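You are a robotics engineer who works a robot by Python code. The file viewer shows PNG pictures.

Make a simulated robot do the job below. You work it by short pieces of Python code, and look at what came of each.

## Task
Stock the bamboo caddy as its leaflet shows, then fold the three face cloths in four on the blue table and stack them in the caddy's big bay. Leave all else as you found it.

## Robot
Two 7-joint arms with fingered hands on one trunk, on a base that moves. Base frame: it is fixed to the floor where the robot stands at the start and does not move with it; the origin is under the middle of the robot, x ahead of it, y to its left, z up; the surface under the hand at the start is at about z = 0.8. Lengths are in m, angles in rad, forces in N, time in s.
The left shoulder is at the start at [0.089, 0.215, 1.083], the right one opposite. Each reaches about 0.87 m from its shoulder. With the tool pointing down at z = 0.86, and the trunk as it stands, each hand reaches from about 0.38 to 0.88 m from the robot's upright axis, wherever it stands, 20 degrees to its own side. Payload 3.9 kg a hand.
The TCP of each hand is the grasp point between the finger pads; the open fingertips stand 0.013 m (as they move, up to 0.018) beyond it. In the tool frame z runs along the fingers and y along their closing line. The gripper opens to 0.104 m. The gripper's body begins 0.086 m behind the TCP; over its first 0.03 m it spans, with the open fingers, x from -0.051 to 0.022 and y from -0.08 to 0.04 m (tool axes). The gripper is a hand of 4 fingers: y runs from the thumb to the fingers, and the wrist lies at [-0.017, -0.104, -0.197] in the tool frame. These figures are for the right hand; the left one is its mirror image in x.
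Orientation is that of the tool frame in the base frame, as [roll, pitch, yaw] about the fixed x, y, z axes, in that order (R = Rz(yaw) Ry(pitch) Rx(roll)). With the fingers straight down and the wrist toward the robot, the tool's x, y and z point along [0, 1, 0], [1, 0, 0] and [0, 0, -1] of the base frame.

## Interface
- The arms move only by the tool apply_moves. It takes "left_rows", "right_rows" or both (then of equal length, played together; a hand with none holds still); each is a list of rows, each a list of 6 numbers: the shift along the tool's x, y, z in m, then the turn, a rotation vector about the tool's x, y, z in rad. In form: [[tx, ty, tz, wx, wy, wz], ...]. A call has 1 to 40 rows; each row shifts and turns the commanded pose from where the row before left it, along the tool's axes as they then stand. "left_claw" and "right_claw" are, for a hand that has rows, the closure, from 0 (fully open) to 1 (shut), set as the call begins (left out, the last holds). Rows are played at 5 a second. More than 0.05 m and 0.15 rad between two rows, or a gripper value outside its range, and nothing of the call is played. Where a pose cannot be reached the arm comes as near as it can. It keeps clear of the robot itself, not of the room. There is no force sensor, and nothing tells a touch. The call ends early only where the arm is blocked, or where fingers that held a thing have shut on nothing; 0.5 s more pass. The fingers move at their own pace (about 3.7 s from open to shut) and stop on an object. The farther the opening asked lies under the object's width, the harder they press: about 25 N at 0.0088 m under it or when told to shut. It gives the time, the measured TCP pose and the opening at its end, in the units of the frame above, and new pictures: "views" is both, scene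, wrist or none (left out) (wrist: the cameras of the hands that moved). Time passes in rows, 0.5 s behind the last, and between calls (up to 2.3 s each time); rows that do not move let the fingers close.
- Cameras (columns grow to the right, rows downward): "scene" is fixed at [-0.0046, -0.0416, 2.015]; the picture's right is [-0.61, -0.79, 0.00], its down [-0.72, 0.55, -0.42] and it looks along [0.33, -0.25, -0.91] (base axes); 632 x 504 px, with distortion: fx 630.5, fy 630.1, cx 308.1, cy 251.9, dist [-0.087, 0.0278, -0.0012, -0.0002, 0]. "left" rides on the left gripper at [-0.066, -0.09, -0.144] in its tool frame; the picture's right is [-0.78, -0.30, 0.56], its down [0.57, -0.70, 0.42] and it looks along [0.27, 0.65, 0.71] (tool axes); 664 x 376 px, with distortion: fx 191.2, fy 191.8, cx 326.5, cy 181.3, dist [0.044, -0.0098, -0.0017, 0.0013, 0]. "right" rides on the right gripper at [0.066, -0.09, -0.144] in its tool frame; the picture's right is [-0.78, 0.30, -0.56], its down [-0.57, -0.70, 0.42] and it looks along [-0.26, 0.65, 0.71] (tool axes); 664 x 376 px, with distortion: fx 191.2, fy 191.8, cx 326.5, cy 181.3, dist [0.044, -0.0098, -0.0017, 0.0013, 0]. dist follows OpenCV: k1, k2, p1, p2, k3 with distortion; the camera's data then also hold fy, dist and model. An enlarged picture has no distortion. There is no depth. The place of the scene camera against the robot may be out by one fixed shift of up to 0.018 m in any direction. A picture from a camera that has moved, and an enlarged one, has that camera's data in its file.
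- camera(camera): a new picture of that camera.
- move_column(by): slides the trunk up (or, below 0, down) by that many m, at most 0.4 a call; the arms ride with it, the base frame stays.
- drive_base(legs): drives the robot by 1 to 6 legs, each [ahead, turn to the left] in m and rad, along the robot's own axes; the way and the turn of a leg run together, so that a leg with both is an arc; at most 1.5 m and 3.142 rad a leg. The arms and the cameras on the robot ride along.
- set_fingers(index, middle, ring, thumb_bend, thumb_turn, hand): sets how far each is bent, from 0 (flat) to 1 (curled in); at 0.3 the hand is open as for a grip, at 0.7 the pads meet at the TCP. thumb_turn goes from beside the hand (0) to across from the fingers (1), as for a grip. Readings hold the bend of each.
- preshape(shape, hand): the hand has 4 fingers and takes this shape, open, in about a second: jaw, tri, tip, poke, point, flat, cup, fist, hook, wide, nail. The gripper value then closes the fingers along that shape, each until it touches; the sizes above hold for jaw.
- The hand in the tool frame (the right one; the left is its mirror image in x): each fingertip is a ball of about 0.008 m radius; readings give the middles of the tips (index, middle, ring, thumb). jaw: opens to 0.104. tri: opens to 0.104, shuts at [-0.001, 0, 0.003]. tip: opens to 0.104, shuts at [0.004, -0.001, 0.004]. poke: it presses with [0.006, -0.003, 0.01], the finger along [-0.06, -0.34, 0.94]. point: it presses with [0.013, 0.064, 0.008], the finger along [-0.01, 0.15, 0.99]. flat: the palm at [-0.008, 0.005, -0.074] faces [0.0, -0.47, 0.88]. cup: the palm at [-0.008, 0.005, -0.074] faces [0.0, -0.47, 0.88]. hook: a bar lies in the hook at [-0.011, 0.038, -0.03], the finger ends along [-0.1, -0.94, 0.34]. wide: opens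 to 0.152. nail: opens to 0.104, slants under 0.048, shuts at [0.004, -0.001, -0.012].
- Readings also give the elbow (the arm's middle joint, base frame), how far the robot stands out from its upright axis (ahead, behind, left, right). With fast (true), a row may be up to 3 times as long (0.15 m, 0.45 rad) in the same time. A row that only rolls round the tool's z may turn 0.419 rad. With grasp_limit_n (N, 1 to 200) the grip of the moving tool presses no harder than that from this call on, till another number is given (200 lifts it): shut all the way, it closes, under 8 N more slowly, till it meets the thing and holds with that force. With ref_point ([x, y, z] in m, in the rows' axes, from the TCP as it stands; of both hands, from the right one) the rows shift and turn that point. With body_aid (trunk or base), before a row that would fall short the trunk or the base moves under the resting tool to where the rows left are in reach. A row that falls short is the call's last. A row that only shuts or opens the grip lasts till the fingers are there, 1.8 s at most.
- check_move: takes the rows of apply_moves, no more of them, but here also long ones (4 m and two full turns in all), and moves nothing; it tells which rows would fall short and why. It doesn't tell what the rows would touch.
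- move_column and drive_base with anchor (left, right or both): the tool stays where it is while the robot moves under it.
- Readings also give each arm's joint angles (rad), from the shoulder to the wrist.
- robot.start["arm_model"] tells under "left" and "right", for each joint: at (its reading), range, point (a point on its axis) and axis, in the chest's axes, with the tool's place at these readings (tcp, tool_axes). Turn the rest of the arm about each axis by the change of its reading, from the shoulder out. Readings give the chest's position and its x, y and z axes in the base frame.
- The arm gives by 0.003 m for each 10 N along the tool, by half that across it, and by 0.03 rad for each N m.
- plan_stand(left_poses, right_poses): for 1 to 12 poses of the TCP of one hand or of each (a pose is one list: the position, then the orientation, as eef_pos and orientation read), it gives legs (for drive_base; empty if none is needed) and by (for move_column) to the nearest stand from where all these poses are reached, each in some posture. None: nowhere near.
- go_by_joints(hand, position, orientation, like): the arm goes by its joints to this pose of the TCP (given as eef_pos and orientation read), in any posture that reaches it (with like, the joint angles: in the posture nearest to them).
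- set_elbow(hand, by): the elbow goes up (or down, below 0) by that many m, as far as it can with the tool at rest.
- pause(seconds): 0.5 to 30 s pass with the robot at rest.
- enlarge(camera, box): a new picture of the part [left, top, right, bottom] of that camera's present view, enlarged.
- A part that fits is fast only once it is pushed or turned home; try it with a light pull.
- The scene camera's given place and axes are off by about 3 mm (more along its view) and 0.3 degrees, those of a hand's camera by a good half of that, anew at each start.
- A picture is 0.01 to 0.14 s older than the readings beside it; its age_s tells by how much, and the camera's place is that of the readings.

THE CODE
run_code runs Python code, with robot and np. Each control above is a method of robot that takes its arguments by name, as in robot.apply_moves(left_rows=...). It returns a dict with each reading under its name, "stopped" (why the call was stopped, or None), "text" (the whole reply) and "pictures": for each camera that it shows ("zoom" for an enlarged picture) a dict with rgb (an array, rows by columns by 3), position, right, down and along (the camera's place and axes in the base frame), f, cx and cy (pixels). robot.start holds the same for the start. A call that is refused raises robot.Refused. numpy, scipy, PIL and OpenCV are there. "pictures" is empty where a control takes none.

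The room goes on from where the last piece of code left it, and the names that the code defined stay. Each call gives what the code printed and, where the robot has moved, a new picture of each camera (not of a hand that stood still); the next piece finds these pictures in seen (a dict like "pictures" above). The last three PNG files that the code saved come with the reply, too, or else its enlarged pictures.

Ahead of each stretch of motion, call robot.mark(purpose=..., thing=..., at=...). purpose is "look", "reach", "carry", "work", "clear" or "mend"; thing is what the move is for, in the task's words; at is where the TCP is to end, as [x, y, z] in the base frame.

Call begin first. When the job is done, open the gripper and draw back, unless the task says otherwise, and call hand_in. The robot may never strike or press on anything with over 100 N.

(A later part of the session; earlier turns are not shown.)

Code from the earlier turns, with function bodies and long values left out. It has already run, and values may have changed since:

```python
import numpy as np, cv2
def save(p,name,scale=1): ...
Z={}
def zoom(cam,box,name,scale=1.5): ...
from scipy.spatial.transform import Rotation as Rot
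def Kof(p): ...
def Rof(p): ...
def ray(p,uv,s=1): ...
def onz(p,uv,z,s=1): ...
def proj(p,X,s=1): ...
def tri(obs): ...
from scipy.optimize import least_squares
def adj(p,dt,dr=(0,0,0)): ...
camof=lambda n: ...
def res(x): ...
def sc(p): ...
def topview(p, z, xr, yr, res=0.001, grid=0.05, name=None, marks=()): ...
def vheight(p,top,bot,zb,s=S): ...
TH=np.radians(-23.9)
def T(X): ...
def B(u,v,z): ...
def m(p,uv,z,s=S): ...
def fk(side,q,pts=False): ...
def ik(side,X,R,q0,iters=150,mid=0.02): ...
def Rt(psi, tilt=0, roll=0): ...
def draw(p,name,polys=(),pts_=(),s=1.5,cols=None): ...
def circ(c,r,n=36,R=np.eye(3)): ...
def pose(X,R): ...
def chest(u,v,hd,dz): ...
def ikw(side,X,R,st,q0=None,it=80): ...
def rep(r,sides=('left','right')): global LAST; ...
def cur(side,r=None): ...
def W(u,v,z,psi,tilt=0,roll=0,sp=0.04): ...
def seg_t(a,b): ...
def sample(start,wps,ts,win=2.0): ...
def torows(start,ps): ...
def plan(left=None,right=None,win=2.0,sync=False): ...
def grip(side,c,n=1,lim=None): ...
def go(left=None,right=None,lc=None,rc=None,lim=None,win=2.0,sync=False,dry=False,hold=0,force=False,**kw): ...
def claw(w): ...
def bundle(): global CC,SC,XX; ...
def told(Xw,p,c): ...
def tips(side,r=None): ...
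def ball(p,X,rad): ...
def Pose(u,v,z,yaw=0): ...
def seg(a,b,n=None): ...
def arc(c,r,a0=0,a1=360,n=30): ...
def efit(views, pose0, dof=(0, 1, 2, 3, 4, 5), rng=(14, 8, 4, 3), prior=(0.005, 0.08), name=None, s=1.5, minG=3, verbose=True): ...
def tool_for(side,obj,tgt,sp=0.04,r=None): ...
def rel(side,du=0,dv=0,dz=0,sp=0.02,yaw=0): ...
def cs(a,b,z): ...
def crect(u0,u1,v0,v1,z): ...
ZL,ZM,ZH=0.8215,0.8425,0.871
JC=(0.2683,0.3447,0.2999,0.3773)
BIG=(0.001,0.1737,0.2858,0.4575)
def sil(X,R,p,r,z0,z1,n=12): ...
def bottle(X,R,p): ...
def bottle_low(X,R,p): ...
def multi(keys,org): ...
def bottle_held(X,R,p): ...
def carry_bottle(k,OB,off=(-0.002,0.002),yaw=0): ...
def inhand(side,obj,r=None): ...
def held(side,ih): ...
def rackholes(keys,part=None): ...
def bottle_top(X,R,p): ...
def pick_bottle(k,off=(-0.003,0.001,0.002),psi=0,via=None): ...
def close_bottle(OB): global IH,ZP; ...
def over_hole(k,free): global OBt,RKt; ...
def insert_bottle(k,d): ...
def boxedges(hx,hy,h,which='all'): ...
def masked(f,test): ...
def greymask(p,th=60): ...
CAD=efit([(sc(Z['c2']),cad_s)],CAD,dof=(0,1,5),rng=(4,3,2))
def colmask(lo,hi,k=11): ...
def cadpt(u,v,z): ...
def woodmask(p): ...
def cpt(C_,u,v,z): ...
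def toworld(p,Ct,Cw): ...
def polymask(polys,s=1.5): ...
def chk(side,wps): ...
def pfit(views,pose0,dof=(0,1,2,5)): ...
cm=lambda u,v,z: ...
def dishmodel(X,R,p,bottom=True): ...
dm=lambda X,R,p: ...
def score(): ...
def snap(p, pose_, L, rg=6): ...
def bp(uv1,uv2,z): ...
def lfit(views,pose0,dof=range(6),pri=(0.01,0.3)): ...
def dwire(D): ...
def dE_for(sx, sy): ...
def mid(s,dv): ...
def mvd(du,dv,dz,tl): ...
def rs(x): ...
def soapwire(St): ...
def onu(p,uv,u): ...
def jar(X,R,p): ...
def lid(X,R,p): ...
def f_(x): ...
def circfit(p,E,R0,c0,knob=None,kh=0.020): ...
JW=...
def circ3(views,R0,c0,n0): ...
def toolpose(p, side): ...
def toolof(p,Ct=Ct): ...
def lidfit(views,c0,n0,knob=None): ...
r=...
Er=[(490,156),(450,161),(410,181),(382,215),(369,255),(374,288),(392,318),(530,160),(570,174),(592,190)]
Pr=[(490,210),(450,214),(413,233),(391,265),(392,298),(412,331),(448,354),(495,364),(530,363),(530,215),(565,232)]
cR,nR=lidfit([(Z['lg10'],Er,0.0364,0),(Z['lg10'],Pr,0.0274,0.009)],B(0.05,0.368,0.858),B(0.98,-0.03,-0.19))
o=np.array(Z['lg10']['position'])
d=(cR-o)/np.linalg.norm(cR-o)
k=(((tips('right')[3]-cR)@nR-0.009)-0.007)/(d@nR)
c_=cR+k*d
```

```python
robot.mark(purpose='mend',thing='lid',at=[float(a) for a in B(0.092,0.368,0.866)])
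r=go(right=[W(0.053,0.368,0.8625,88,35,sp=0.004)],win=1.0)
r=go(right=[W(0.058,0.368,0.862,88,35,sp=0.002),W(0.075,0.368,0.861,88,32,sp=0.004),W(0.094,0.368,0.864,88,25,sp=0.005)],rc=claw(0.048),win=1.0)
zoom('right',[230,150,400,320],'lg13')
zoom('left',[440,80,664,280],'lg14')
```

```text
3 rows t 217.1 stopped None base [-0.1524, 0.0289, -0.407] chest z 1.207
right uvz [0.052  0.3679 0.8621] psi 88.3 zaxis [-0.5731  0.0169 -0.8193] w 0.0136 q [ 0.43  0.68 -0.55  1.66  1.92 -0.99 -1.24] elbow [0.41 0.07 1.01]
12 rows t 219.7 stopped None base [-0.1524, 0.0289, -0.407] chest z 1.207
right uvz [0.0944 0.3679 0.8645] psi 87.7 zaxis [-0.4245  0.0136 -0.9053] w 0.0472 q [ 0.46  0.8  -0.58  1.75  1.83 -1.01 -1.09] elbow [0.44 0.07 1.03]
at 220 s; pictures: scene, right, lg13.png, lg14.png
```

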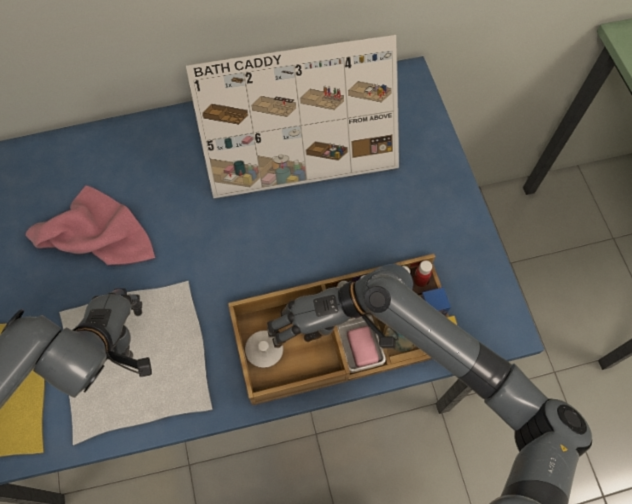

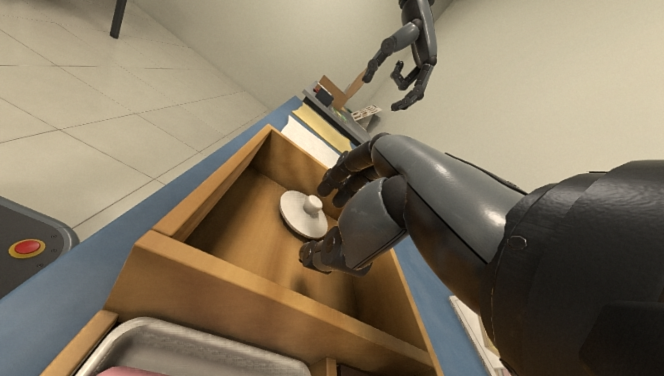

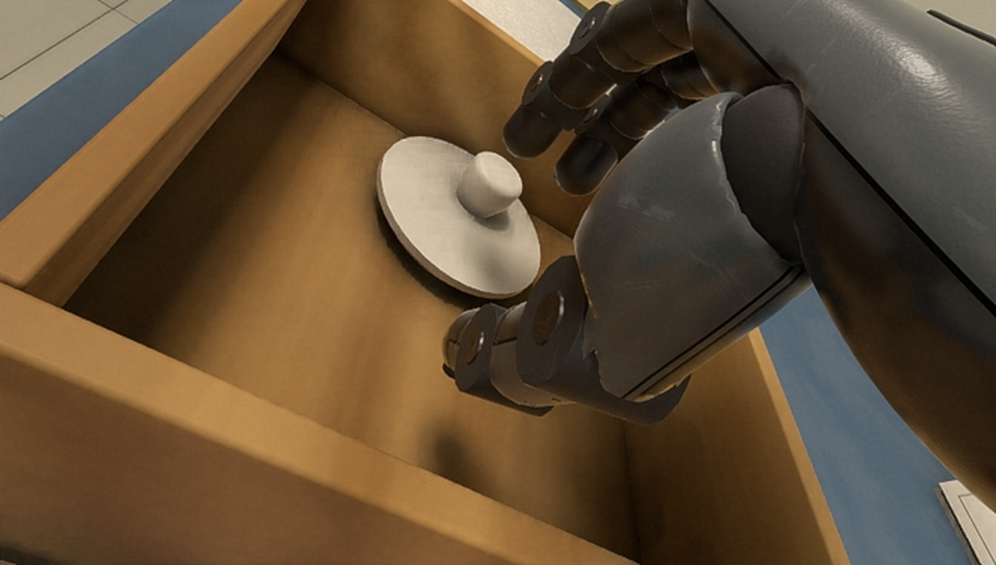

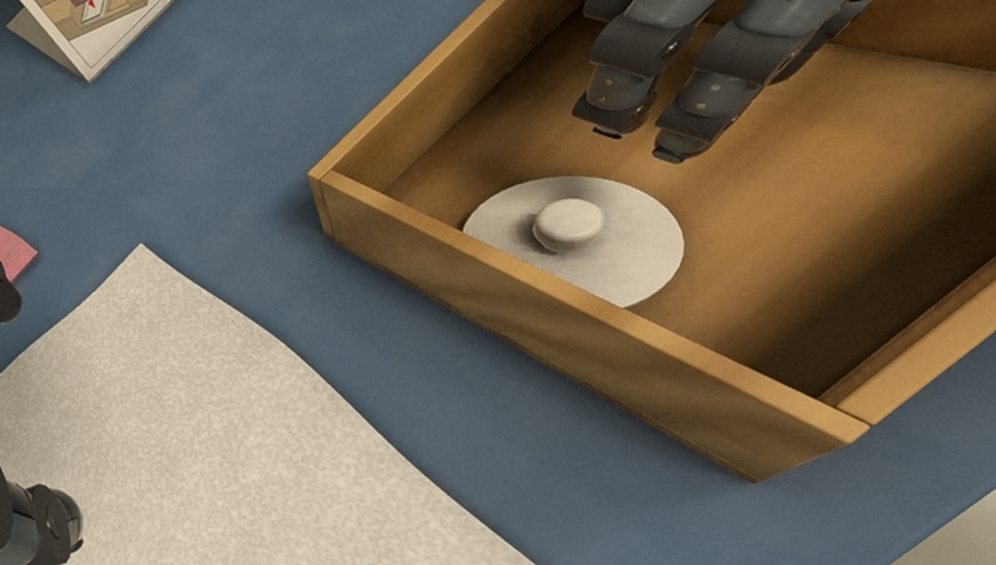

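```python
zoom('right',[275,180,335,245],'lg15')
zoom('scene',[235,320,295,380],'lg16')
zoom('right',[130,100,430,376],'lg17')
```

```text
at 220 s; pictures: lg15.png, lg16.png, lg17.png
```

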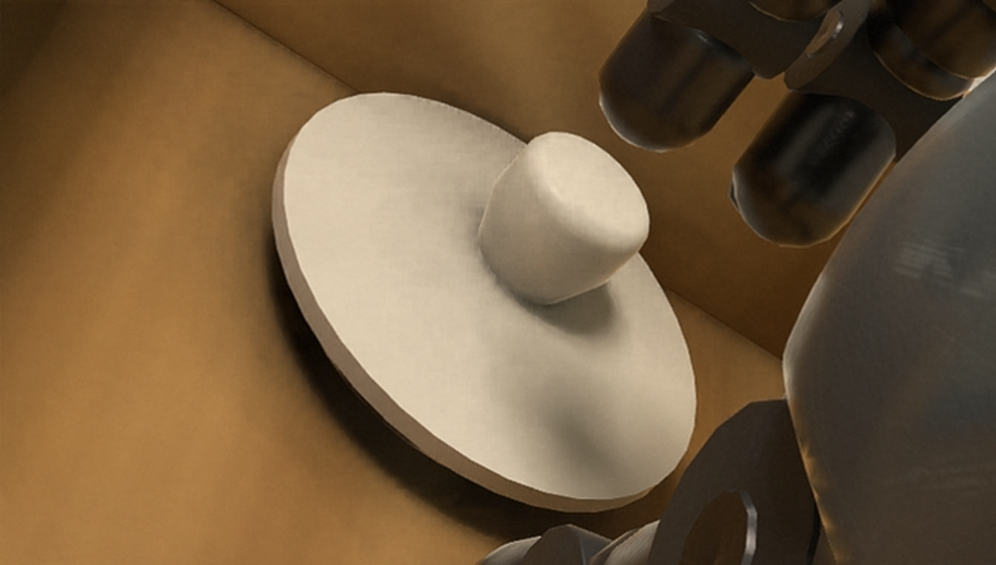

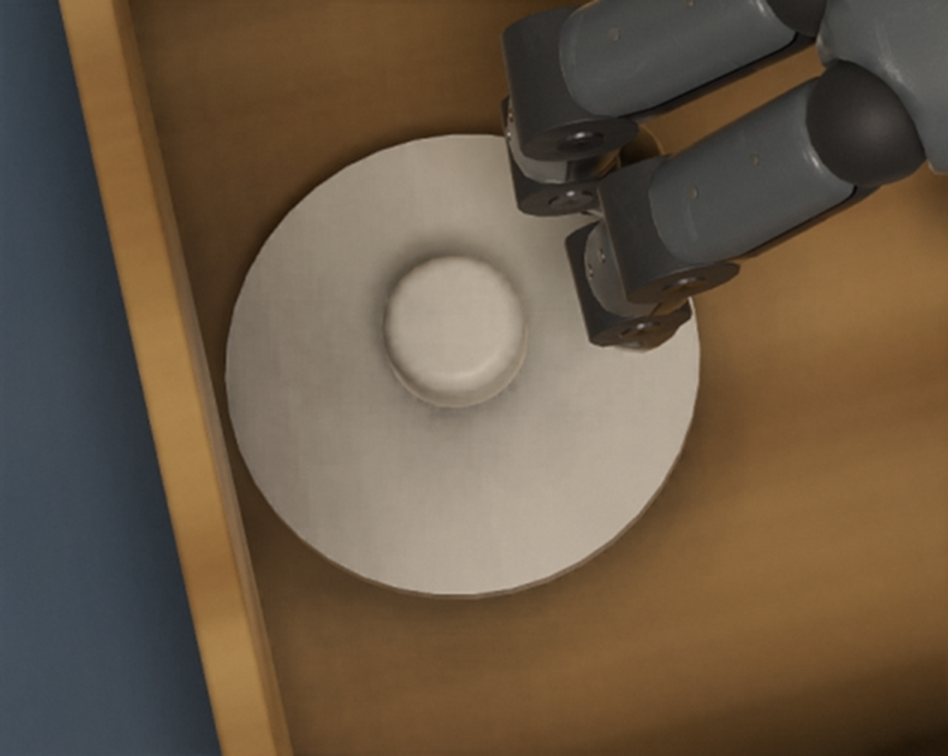

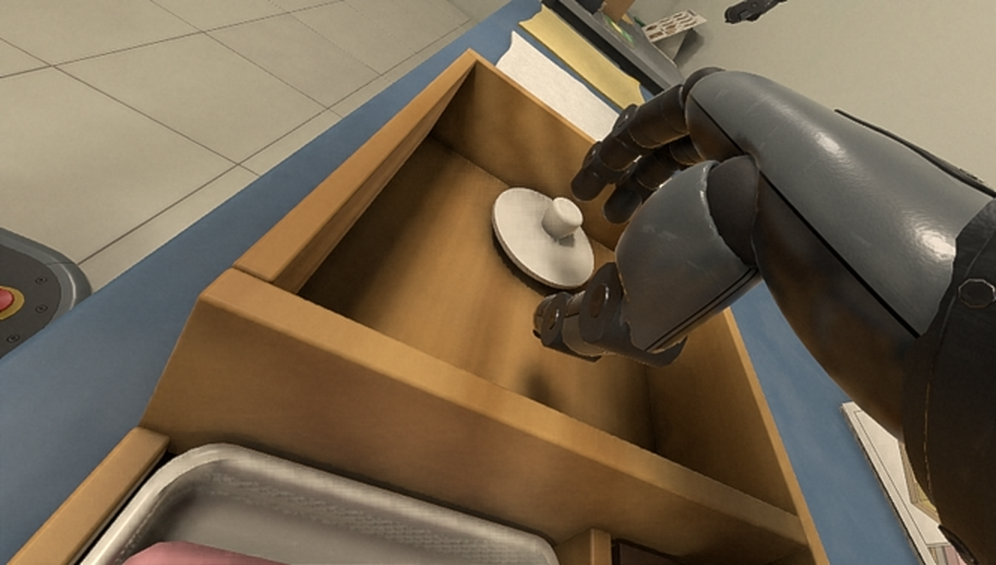

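```python
C3=pfit([(Z['lg17'],[((476,60),cm(BIG[0],BIG[2],ZH)),((273,284),cm(BIG[1],BIG[2],ZH)),((796,518),cm(BIG[1],BIG[3],ZH)),((429,135),cm(BIG[0],BIG[2],0.813))])],CAD)
pW=toworld(Z['lg15'],C3,CAD); pS=sc(Z['lg16'])
Ef=[(380,93),(330,107),(295,140),(285,200),(297,265),(335,335),(395,405),(460,455),(530,487),(600,498),(655,485),(690,440),(693,380),(665,300),(440,100),(500,128)]
Es=[(460,134),(380,150),(300,200),(245,280),(226,370),(250,470),(320,552),(400,588),(470,594),(560,574),(640,515),(690,420),(700,350)]
cW,nW,so=circ3([(pW,Ef),(pS,Es)],None,B(0.04,0.375,0.825),[0,0]); print('flange top',T(cW),T(nW),so.x[5],np.abs(so.fun).max())
X,e=tri([(pW,(592,192),1.5),(pS,(454,322),1.5)]); print('knob top',T(X),e)
pol=[circ(cW,so.x[5]),circ(cW+[0,0,0.020],0.009),circ(cW+[0,0,0.018],0.0105),circ(cW+[0,0,0.007],0.0105),circ(cW+[0,0,0.004],0.008)]
draw(pW,'a.png',pol)
```

```text
pfit [ 0.2897  0.3691 -0.0001] [0.   0.   0.82] res [ 0.6  3.2 -1.  -0.2  1.4 -1.6 -0.3  0. ]
flange top [0.04   0.376  0.8227] [0.0072 0.006  1.    ] 0.03659293175988935 0.0006847954978831325
knob top [0.0402 0.3764 0.8436] [0.0005, 0.0005]
at 220 s; pictures: a.png
```

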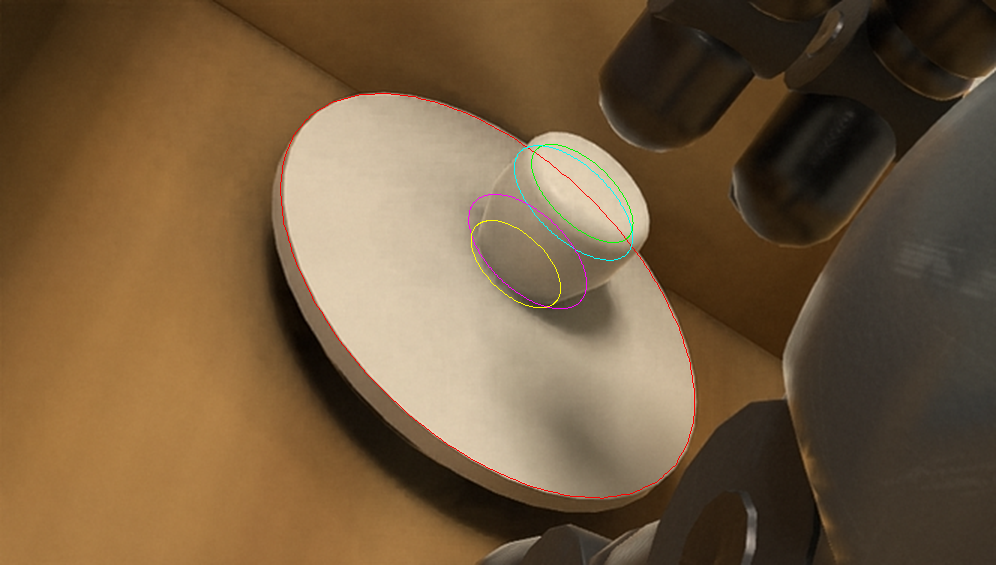

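```python
robot.mark(purpose='mend',thing='lid',at=[float(a) for a in B(0.0376,0.3705,0.834)])
r=go(right=[W(0.085,0.368,0.898,75,10,sp=0.02),W(0.045,0.370,0.90,12,0,sp=0.03),W(0.0376,0.3705,0.885,0,0,sp=0.02),W(0.0376,0.3705,0.846,0,0,sp=0.016),W(0.0376,0.3705,0.8345,0,0,sp=0.006)],rc=claw(0.040))
print(T(tips('right')))
zoom('right',[280,170,380,270],'lg18')
zoom('left',[470,120,600,220],'lg19')
```

```text
19 rows t 223.8 stopped None base [-0.1524, 0.0289, -0.407] chest z 1.2072
right uvz [0.0381 0.3713 0.8347] psi 0.1 zaxis [ 0.003   0.0016 -1.    ] w 0.0408 q [ 0.48  0.44 -1.01  1.87  0.04 -1.46  1.2 ] elbow [0.34 0.08 0.98]
[[0.0289 0.3995 0.8307]
 [0.0487 0.3986 0.8303]
 [0.0674 0.3642 0.8885]
 [0.038  0.3419 0.8324]]
at 224 s; pictures: scene, right, lg18.png, lg19.png
```

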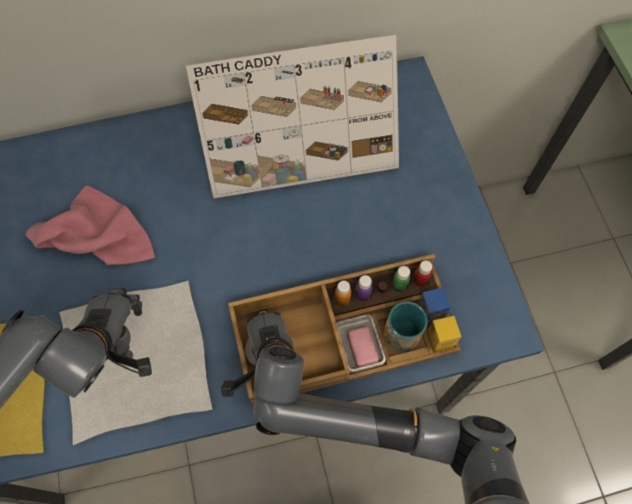

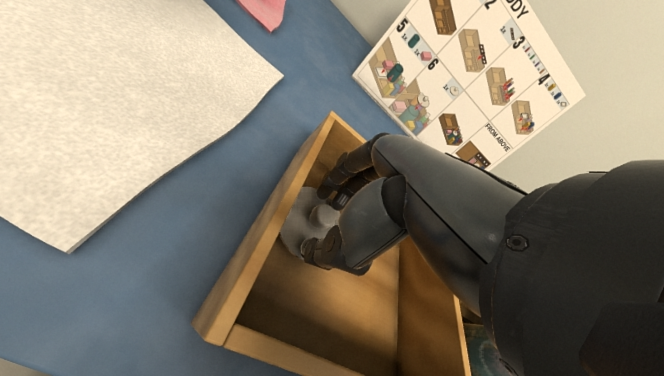

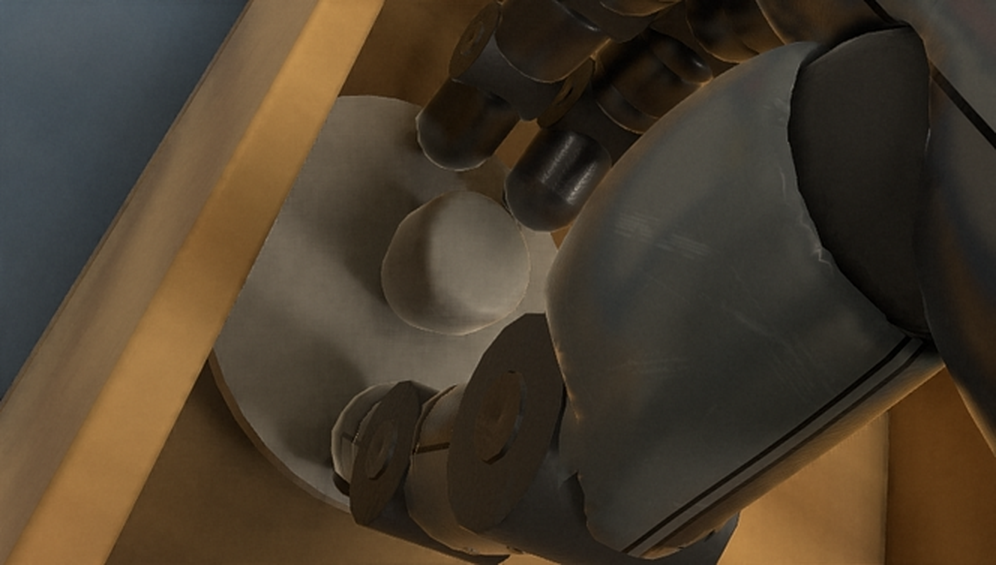

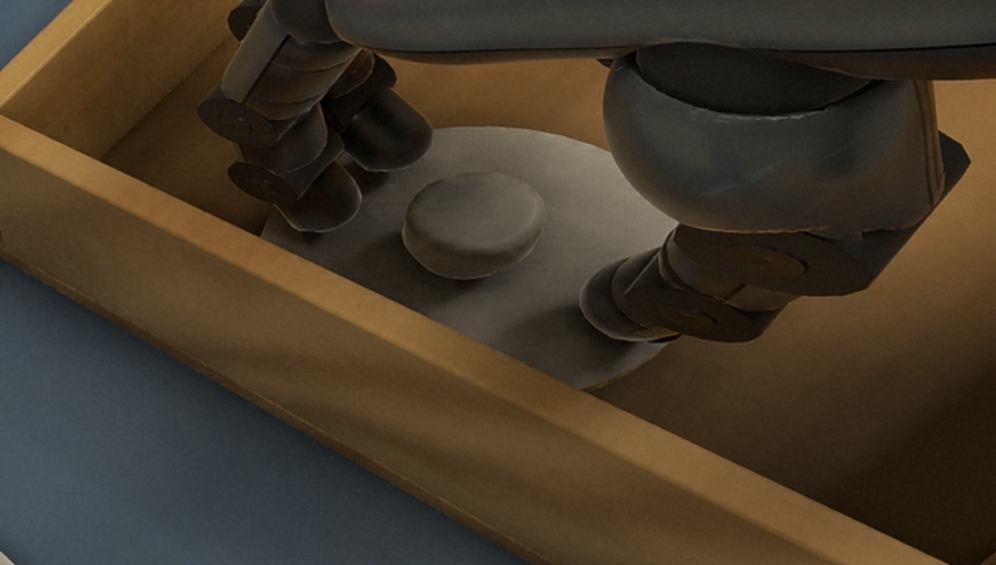

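```python
KT=B(0.0402,0.3764,0.8440)
def shiftto(p,uv,Xw):
    o,d=ray(p,uv,1.5); k=Xw-o; e=k-(k@d)*d; q=dict(p); q['position']=np.array(p['position'])+e; return q,e
CL2=pfit([(Z['lg14'],[((322,181),cm(BIG[0],BIG[3],ZH)),((840,408),cm(BIG[0],BIG[2],ZH)),((568,217),(KT-CAD[0])@CAD[1])])],CAD,dof=(0,1,2))
pl2,e=shiftto(toworld(Z['lg19'],CL2,CAD),(474,207),KT); print(T(e))
q=dict(Z['lg18']); q['position']=np.array(q['position'])+B(0.0012,0.0055,0)
pr2,e=shiftto(q,(477,256),KT); print(T(e))
for nm,a,b,i in(('index',(457,130),(322,195),0),('middle',(548,188),(393,134),1),('thumb',(372,440),(618,303),3)):
    X,er=tri([(pr2,a,1.5),(pl2,b,1.5)]); print(nm,T(X),er,'told',T(tips('right')[i]),'ray miss of told',np.round(proj(Z['lg18'],tips('right')[i],1.5)[0]-a))
```

```text
pfit [0.2873 0.3657 0.0082] [0.   0.   0.73] res [  3.8 -11.8  -3.4   5.7   1.7   1.6]
[-0.0005 -0.0007 -0.0004]
[ 0.003  -0.0005  0.0011]
index [0.0319 0.4005 0.8374] [0.0006, 0.0006] told [0.0289 0.3995 0.8307] ray miss of told [-2. -1.]
middle [0.0507 0.3994 0.84  ] [0.0001, 0.0001] told [0.0487 0.3986 0.8303] ray miss of told [-13.   5.]
thumb [0.0428 0.3496 0.8261] [0.0003, 0.0003] told [0.038  0.3419 0.8324] ray miss of told [17.  7.]
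at 224 s; pictures: none, as the robot has not moved
```

```python
p=Z['lg18']
Ef=[(342,97),(375,96),(410,102),(215,350),(226,380),(246,418),(280,462),(320,492)]
def f(x):
    c=B(*x); out=[]
    for e in Ef: out.append(np.linalg.norm(onz(p,e,c[2],1.5)-c)-0.0366)
    o,d=ray(p,(477,256),1.5); k=c+[0,0,0.0212]-o; out+=list(k-(k@d)*d); return np.array(out)
so=least_squares(f,[0.038,0.371,0.823],x_scale=[.001]*3); print(np.round(so.x,4),np.round(so.fun,4))
c=B(*so.x)
draw(p,'a.png',[circ(c,0.0366),circ(c+[0,0,0.0212],0.009),circ(c+[0,0,0.008],0.0105)]+[ball(p,t,0.008) if False else circ(t,0.008,R=np.stack([p['right'],p['down'],p['along']],1)) for t in tips('right')[[0,1,3]]])
```

```text
[0.0355 0.371  0.8228] [ 0.0001  0.      0.0001 -0.0001 -0.0001 -0.      0.0001 -0.0001  0.0002 -0.0001  0.0002]
at 224 s; pictures: a.png
```

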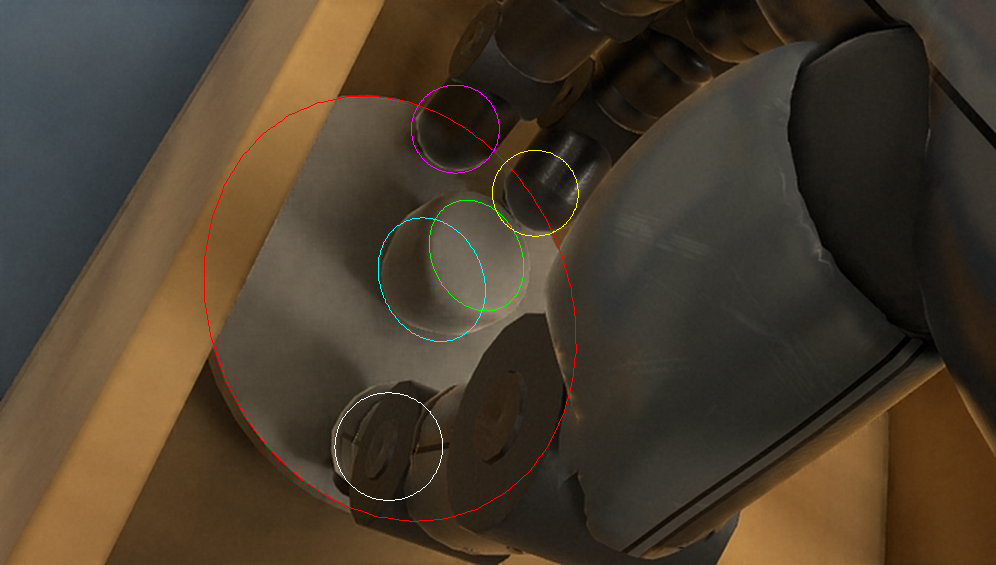

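```python
Xr,Rr=cur('right'); d=Rr.T@(B(0.0360,0.371,0.8352)-Xr)
r=robot.apply_moves(right_rows=[[*map(float,d),0,0,0]]+[[0.]*6]*5,right_claw=claw(0.010),grasp_limit_n=12); rep(r,('right',)); print(r['right_fingertips'])
zoom('right',[280,170,380,270],'lg20')
```

```text
t 225.4 stopped None base [-0.1524, 0.0289, -0.407] chest z 1.2072
right uvz [0.0356 0.3708 0.836 ] psi 0.1 zaxis [ 0.002   0.0066 -1.    ] w 0.016 q [ 0.49  0.43 -1.01  1.87  0.04 -1.46  1.2 ] elbow [0.34 0.08 0.98]
[[0.0075, 0.0161, 0.0045], [-0.011, 0.0128, 0.0025], [-0.0302, -0.0069, -0.0623], [0.0004, -0.0157, 0.0028]]
at 225 s; pictures: scene, right, lg20.png
```

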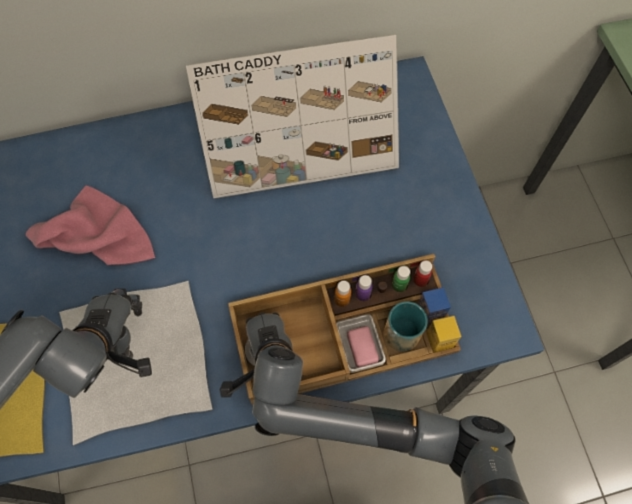

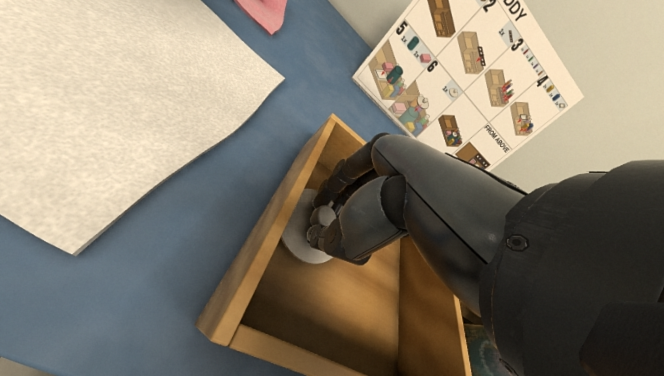

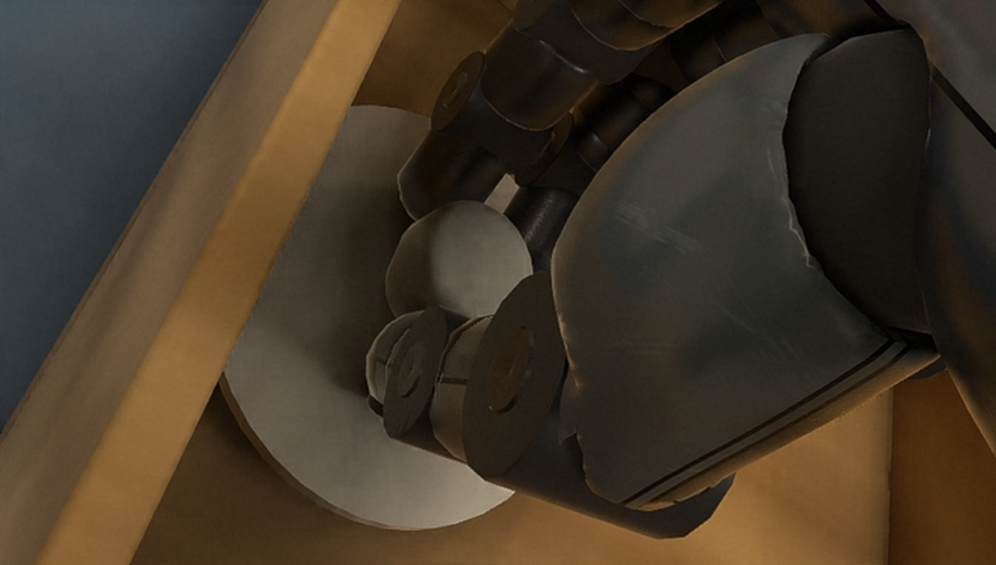

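```python
robot.mark(purpose='carry',thing='lid',at=[float(a) for a in B(0.307,0.338,0.942)])
r=go(right=[W(0.043,0.370,0.86,0,sp=0.012),W(0.06,0.365,0.925,0,sp=0.022),W(0.14,0.35,0.945,0,sp=0.028),W(0.29,0.338,0.946,0,sp=0.028),W(0.307,0.338,0.942,0,sp=0.012)],win=2.5)
print(r['right_fingertips'])
zoom('right',[250,160,400,320],'lg21')
zoom('scene',[360,270,460,370],'lg22')
```

```text
18 rows t 229.4 stopped None base [-0.1524, 0.0289, -0.407] chest z 1.2065
right uvz [0.3075 0.3387 0.9417] psi 0.2 zaxis [ 0.004  -0.0056 -1.    ] w 0.016 q [-0.03  0.97 -0.2   2.37  0.55 -1.38  0.75] elbow [ 0.49 -0.05  1.04]
[[0.0078, 0.0151, 0.0036], [-0.011, 0.0128, 0.0025], [-0.0295, -0.004, -0.0641], [0.0004, -0.0157, 0.0028]]
at 229 s; pictures: scene, right, lg21.png, lg22.png
```

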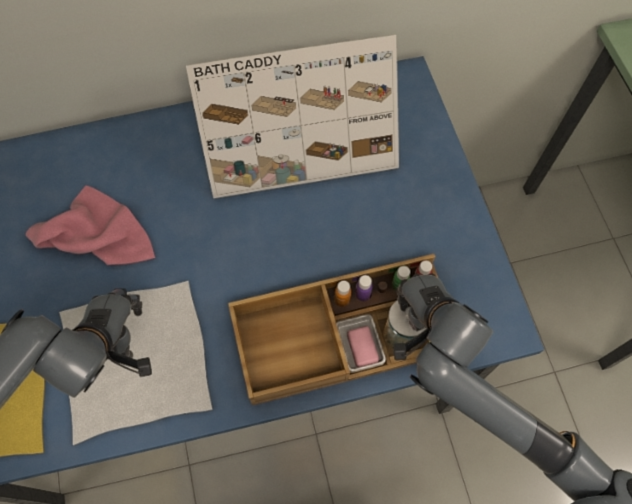

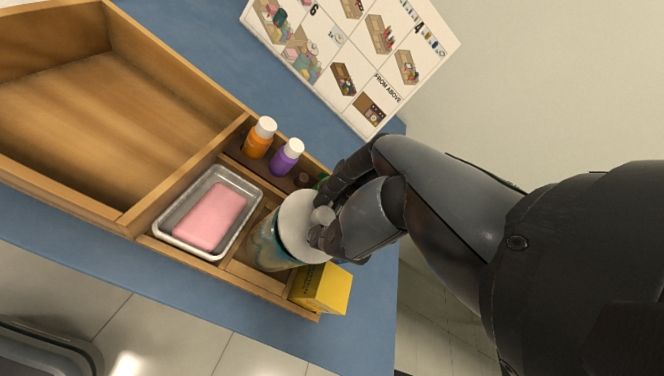

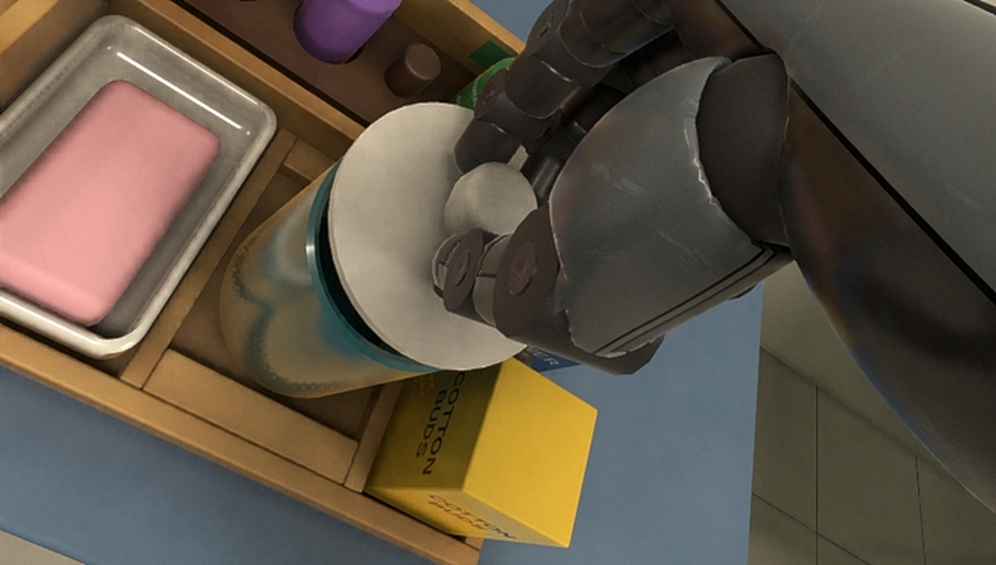

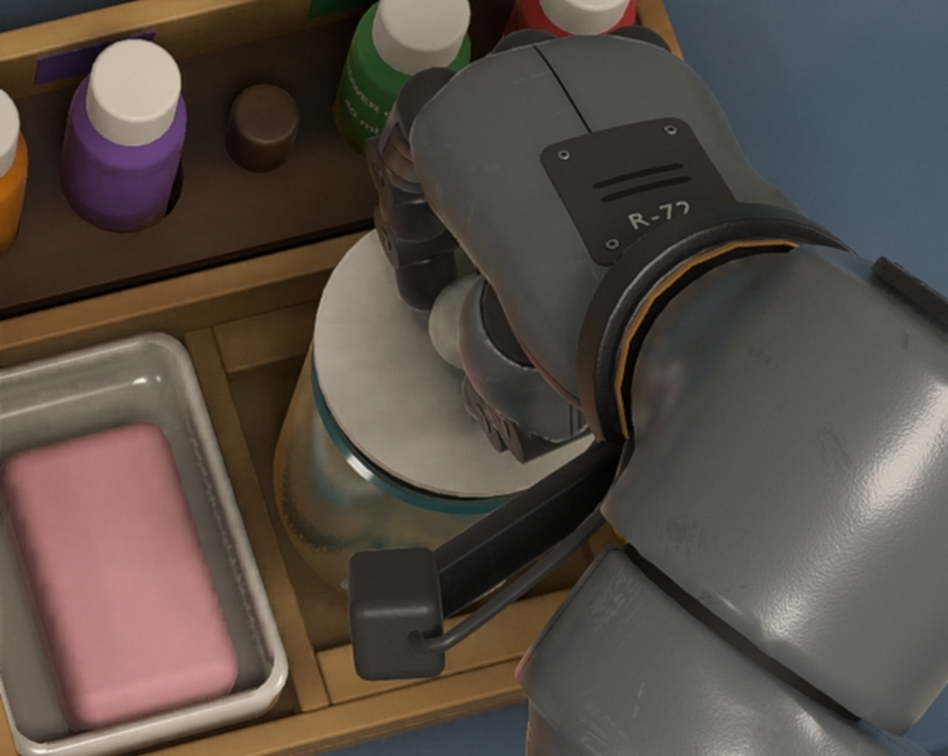

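```python
p=Z['lg21']
El=[(430,102),(395,110),(362,132),(340,165),(331,210),(337,255),(358,300),(390,338),(430,362),(470,369),(505,362),(465,108)]
cL,nL,e=circfit(p,El,0.0366,cur('right')[0]-[0,0,0.013]); print('lid',T(cL),T(nL),np.abs(e).max())
Ej=[(330,172),(313,205),(306,245),(311,285),(330,325),(360,353),(395,369),(420,372)]
for z in(0.901,0.903,0.905):
    P=np.array([m(p,e,z) for e in Ej])[:,:2]; so=least_squares(lambda x:np.linalg.norm(P-x,axis=1)-0.0352,[0.307,0.338]); print(z,np.round(so.x,4),np.abs(so.fun).max())
pfit([(p,[((167,349),cm(JC[0],JC[2],ZL)),((358,443),cm(JC[1],JC[2],ZL)),((283,162),cm(JC[0],JC[3],ZL))])],CAD,dof=(0,1,2))
pS=sc(Z['lg22'])
Es=[(377,229),(340,262),(318,305),(315,350),(328,400),(360,450),(410,484),(470,498),(525,490)]
for z in(0.927,0.929):
    P=np.array([m(pS,e,z) for e in Es])[:,:2]; so=least_squares(lambda x:np.linalg.norm(P-x,axis=1)-0.0366,[0.307,0.338]); print('scene lid',z,np.round(so.x,4),np.abs(so.fun).max(),'jar',T(JW[0]))
```

```text
lid [0.3058 0.3377 0.9301] [-0.0366  0.0427  0.9984] 0.00022491675987874882
0.901 [0.3076 0.3395] 0.000324503143362527
0.903 [0.3071 0.339 ] 0.0004011461789107454
0.905 [0.3067 0.3384] 0.00047706400276845834
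pfit [0.289  0.3696 0.0014] [0.   0.   0.73] res [-0.3 -1.6  0.7  0.8 -0.4  1. ]
scene lid 0.927 [0.3072 0.3416] 0.00043323826081012595 jar [0.3084 0.3436 0.813 ]
scene lid 0.929 [0.3068 0.341 ] 0.0004136001699928185 jar [0.3084 0.3436 0.813 ]
at 229 s; pictures: none, as the robot has not moved
```

```python
Rl_=Rot.align_vectors([nL],[[0,0,1.]])[0].as_matrix()
def tgt(z): return (B(T(cL)[0]+0.0012,T(cL)[1]+0.0015,z),np.eye(3))
w1=tool_for('right',(cL,Rl_),tgt(0.919),sp=0.006); w2=tool_for('right',(cL,Rl_),tgt(0.9065),sp=0.004)
print(T(w2[0]))
robot.mark(purpose='carry',thing='lid',at=[float(a) for a in w2[0]])
r=go(right=[w1,w2])
print(r['right_fingertips'])
zoom('right',[250,160,400,320],'lg23')
zoom('scene',[360,270,460,370],'lg24')
```

```text
[0.3092 0.3397 0.9181]
7 rows t 231.1 stopped None base [-0.1524, 0.0289, -0.407] chest z 1.2066
right uvz [0.3084 0.3392 0.9194] psi 0.1 zaxis [-0.0331  0.0345 -0.9989] w 0.0156 q [-0.1   0.93 -0.21  2.35  0.48 -1.26  0.74] elbow [ 0.49 -0.07  1.03]
[[0.0082, 0.0162, 0.0047], [-0.011, 0.0128, 0.0025], [-0.0295, -0.004, -0.0641], [0.0001, -0.0165, 0.0021]]
at 231 s; pictures: scene, right, lg23.png, lg24.png
```

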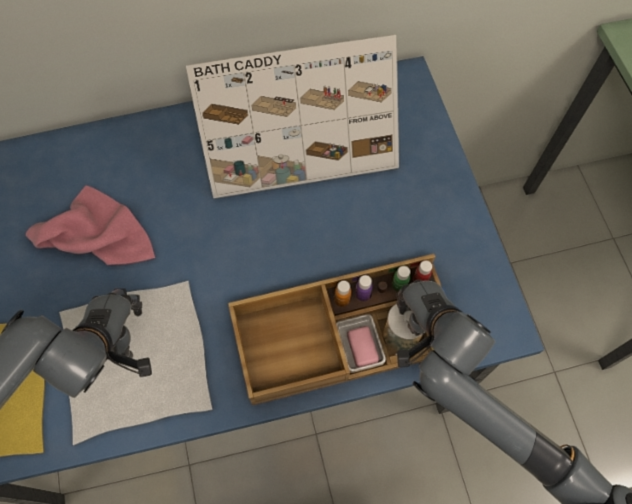

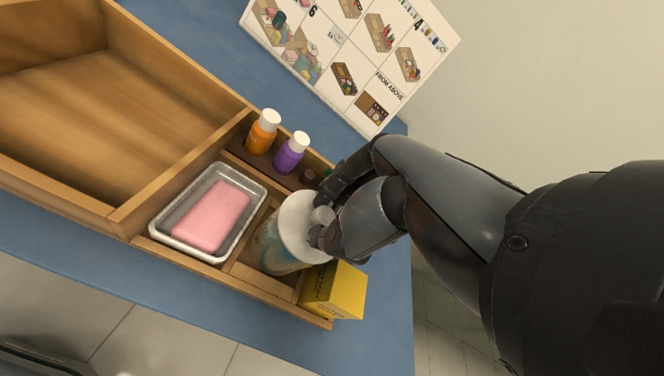

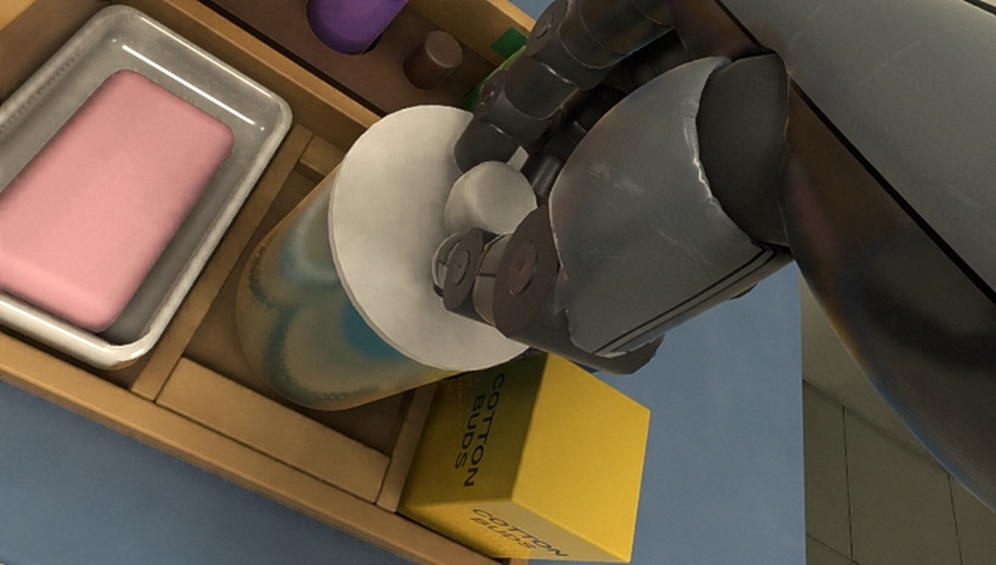

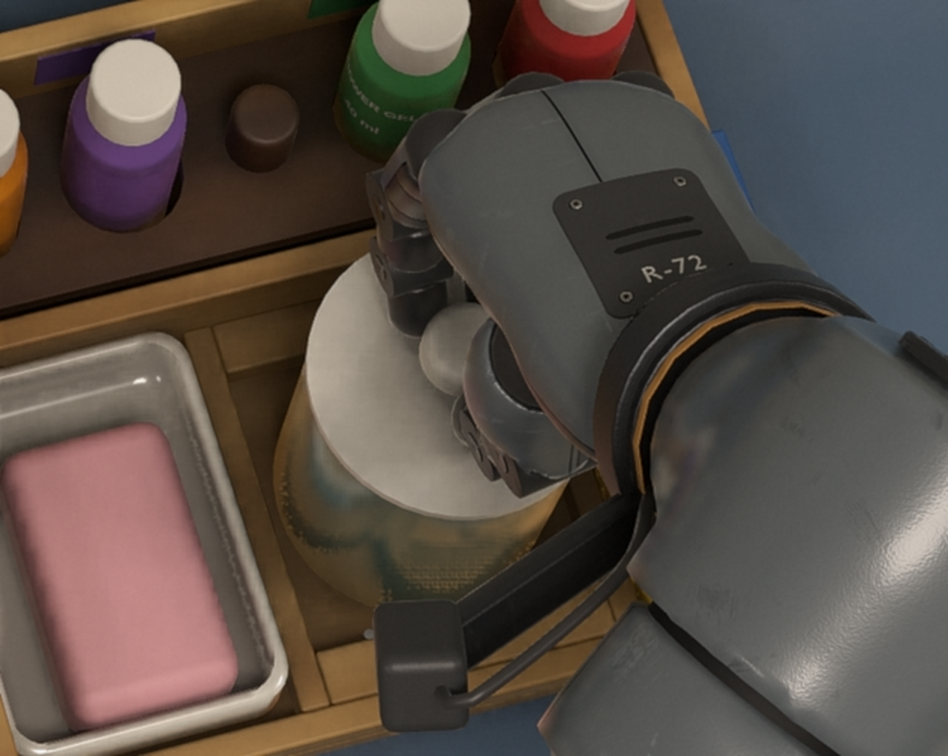

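```python
robot.mark(purpose='clear',thing='lid',at=[float(a) for a in B(0.27,0.345,1.02)])
r=grip('right',claw(0.036),n=1,lim=200)
r=go(right=[rel('right',dz=0.035,sp=0.018),W(0.27,0.345,1.02,5,sp=0.04)],rc=claw(0.06))
zoom('right',[180,180,400,376],'lg25')
zoom('scene',[330,250,490,400],'lg26')
p=Z['trolley0']; save(p,'t0.png',1.5)
```

```text
t 232.5 stopped None base [-0.1524, 0.0289, -0.407] chest z 1.2065
right uvz [0.3084 0.3393 0.9177] psi 0.1 zaxis [-0.0331  0.0345 -0.9989] w 0.0362 q [-0.11  0.93 -0.21  2.34  0.47 -1.25  0.74] elbow [ 0.49 -0.08  1.03]
 tips [[0.0082, 0.0266, 0.0039], [-0.0108, 0.0263, 0.0041], [-0.0305, -0.0064, -0.0557], [0.0003, -0.0276, 0.0027]] [0.56, 0.56, 0.96, 0.55, 1.0]
6 rows t 234.3 stopped None base [-0.1524, 0.0289, -0.407] chest z 1.2065
right uvz [0.2705 0.3446 1.0207] psi 4.9 zaxis [-0.0025  0.0054 -1.    ] w 0.058 q [ 0.2   0.99 -0.18  2.43  0.73 -1.56  0.76] elbow [0.49 0.   1.05]
at 234 s; pictures: scene, right, lg25.png, lg26.png, t0.png
```

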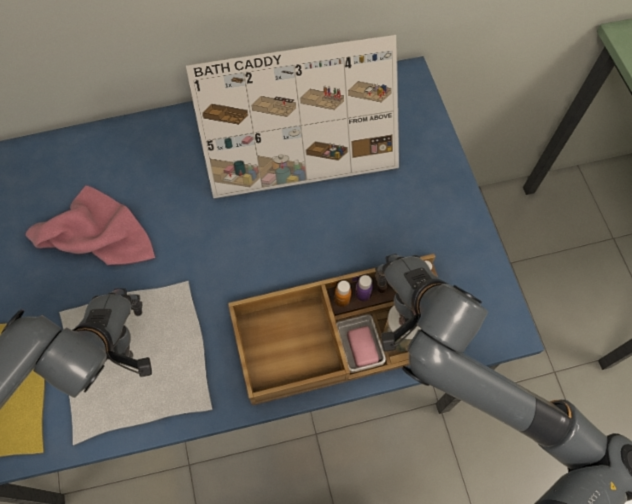

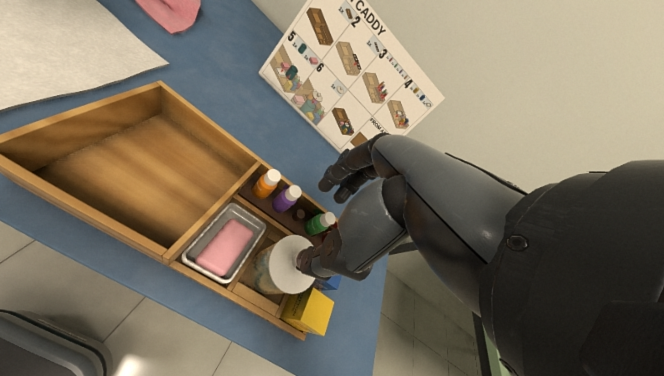

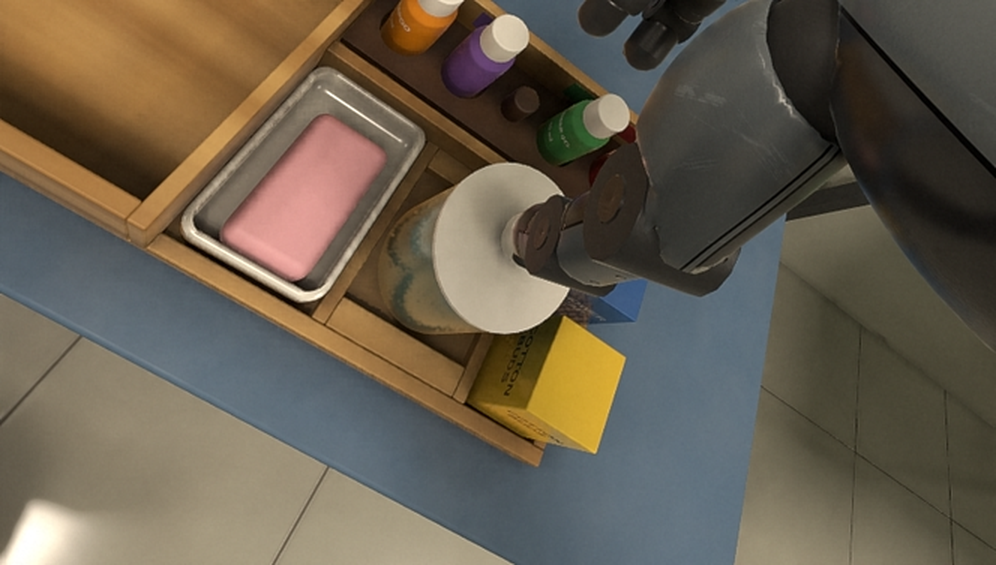

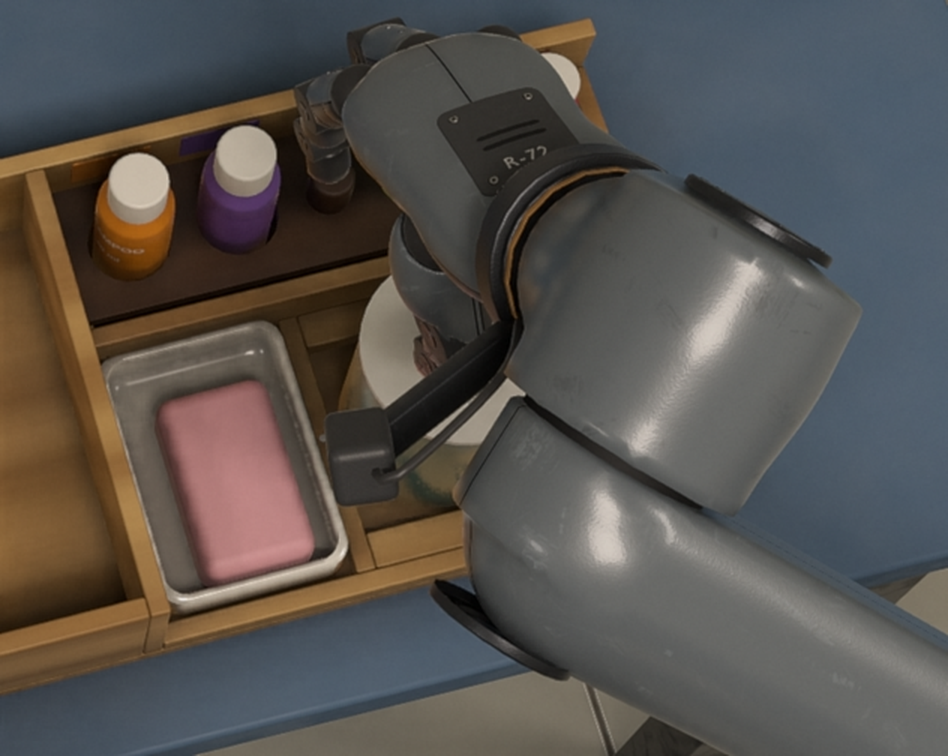

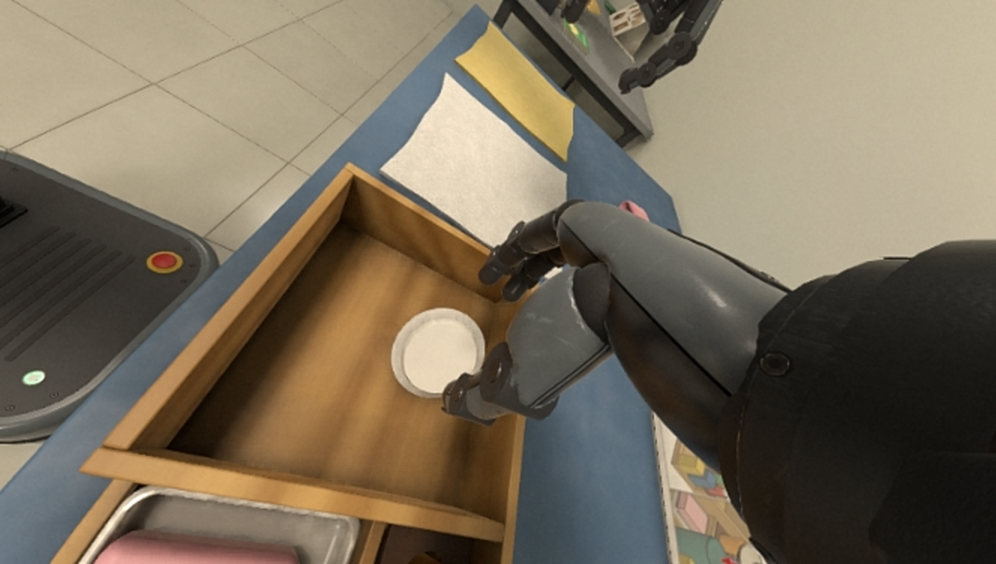

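```python
p=Z['trolley0']
for uv in[(653,133),(510,0),(560,52),(600,90)]:
    print(uv,[np.round(m(p,uv,z)[:2],2) for z in(0.7,0.8)])
print('blue table corner',m(p,(476,4),0.805),m(p,(668,193),0.805))
pr=robot.camera(camera='right')['pictures']['right']; Xr,Rr=cur('right')
def campose(X,R):
    q=dict(pr); D=R@Rr.T; q['position']=X+D@(np.array(pr['position'])-Xr)
    for k in('right','down','along'): q[k]=D@np.array(pr[k])
    return q
q=campose(B(0.0944,0.3679,0.8645),Rt(87.7,25.1)); print('leg',T(onz(q,(117,37),0.0,1.0)))
q2=campose(B(0.0527,0.368,0.8694),Rt(87.7,35.1)); print('leg',T(onz(q2,(80,69),0.0,1.0)),'wall foot',T(onz(q2,(160,70),0.0,1.0)),T(onz(q2,(240,130),0.0,1.0)))
for nm,a,b in(('grey table near corner',(283,122),(303,97)),('box',(300,108),(322,76))):
    X,e=tri([(q2,a,1.0),(q,b,1.0)]); print(nm,T(X),e)
o,d=ray(q,(303,97),1.0); print(T(o),T(d)); o,d=ray(p,(510,0),1.5); print(T(o),T(d))
```

```text
(653, 133) [array([-1.66,  1.28]), array([-1.14,  1.  ])]
(510, 0) [array([-1.42,  0.27]), array([-0.97,  0.29])]
(560, 52) [array([-1.44,  0.55]), array([-0.98,  0.49])]
(600, 90) [array([-1.48,  0.82]), array([-1.01,  0.68])]
blue table corner [-0.7107  0.2342  0.805 ] [-0.7052  0.9765  0.805 ]
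leg [-1.9061 -1.2994  0.    ]
leg [-1.8713 -1.285   0.    ] wall foot [-3.3506 -1.6273  0.    ] [-3.198  -0.3053  0.    ]
grey table near corner [-0.4316  0.2737  0.8625] [0.0027, 0.0027]
box [-5.8375  0.214   0.858 ] [0.0031, 0.0031]
[0.2345 0.297  0.9571] [-0.9898 -0.0307 -0.1392]
[0.1643 0.3203 1.0488] [-0.9763 -0.0299 -0.2144]
at 234 s; pictures: none, as the robot has not moved
```

```python
robot.mark(purpose='reach',thing='white face cloth',at=[float(a) for a in B(-0.095,0.37,1.02)])
r=robot.drive_base(legs=[[0,1.489],[0.366,0],[0,-1.499]]); rep(r)
b=r['robot x, y, heading']; print(T(np.array([b[0],b[1],0])),np.degrees(b[2]-TH))
zoom('scene',[0,170,260,490],'cw0')
```

```text
t 244.0 stopped None base [0.0273, 0.3524, -0.421] chest z 1.2067
left uvz [-0.5362  0.4317  1.0001] psi -12.4 zaxis [ 0.0031 -0.0001 -1.    ] w 0.0582 q [ 1.57  1.52 -1.64  1.93 -1.76  0.76 -2.46] elbow [-0.8  0.1  1.3]
right uvz [-0.0955  0.3725  1.0208] psi 4.4 zaxis [-0.0024  0.0054 -1.    ] w 0.058 q [ 0.2   0.99 -0.18  2.44  0.73 -1.56  0.76] elbow [0.13 0.03 1.05]
[-0.3332 -0.1178  0.    ] -0.2215231750076584
at 244 s; pictures: scene, right, left, cw0.png
```

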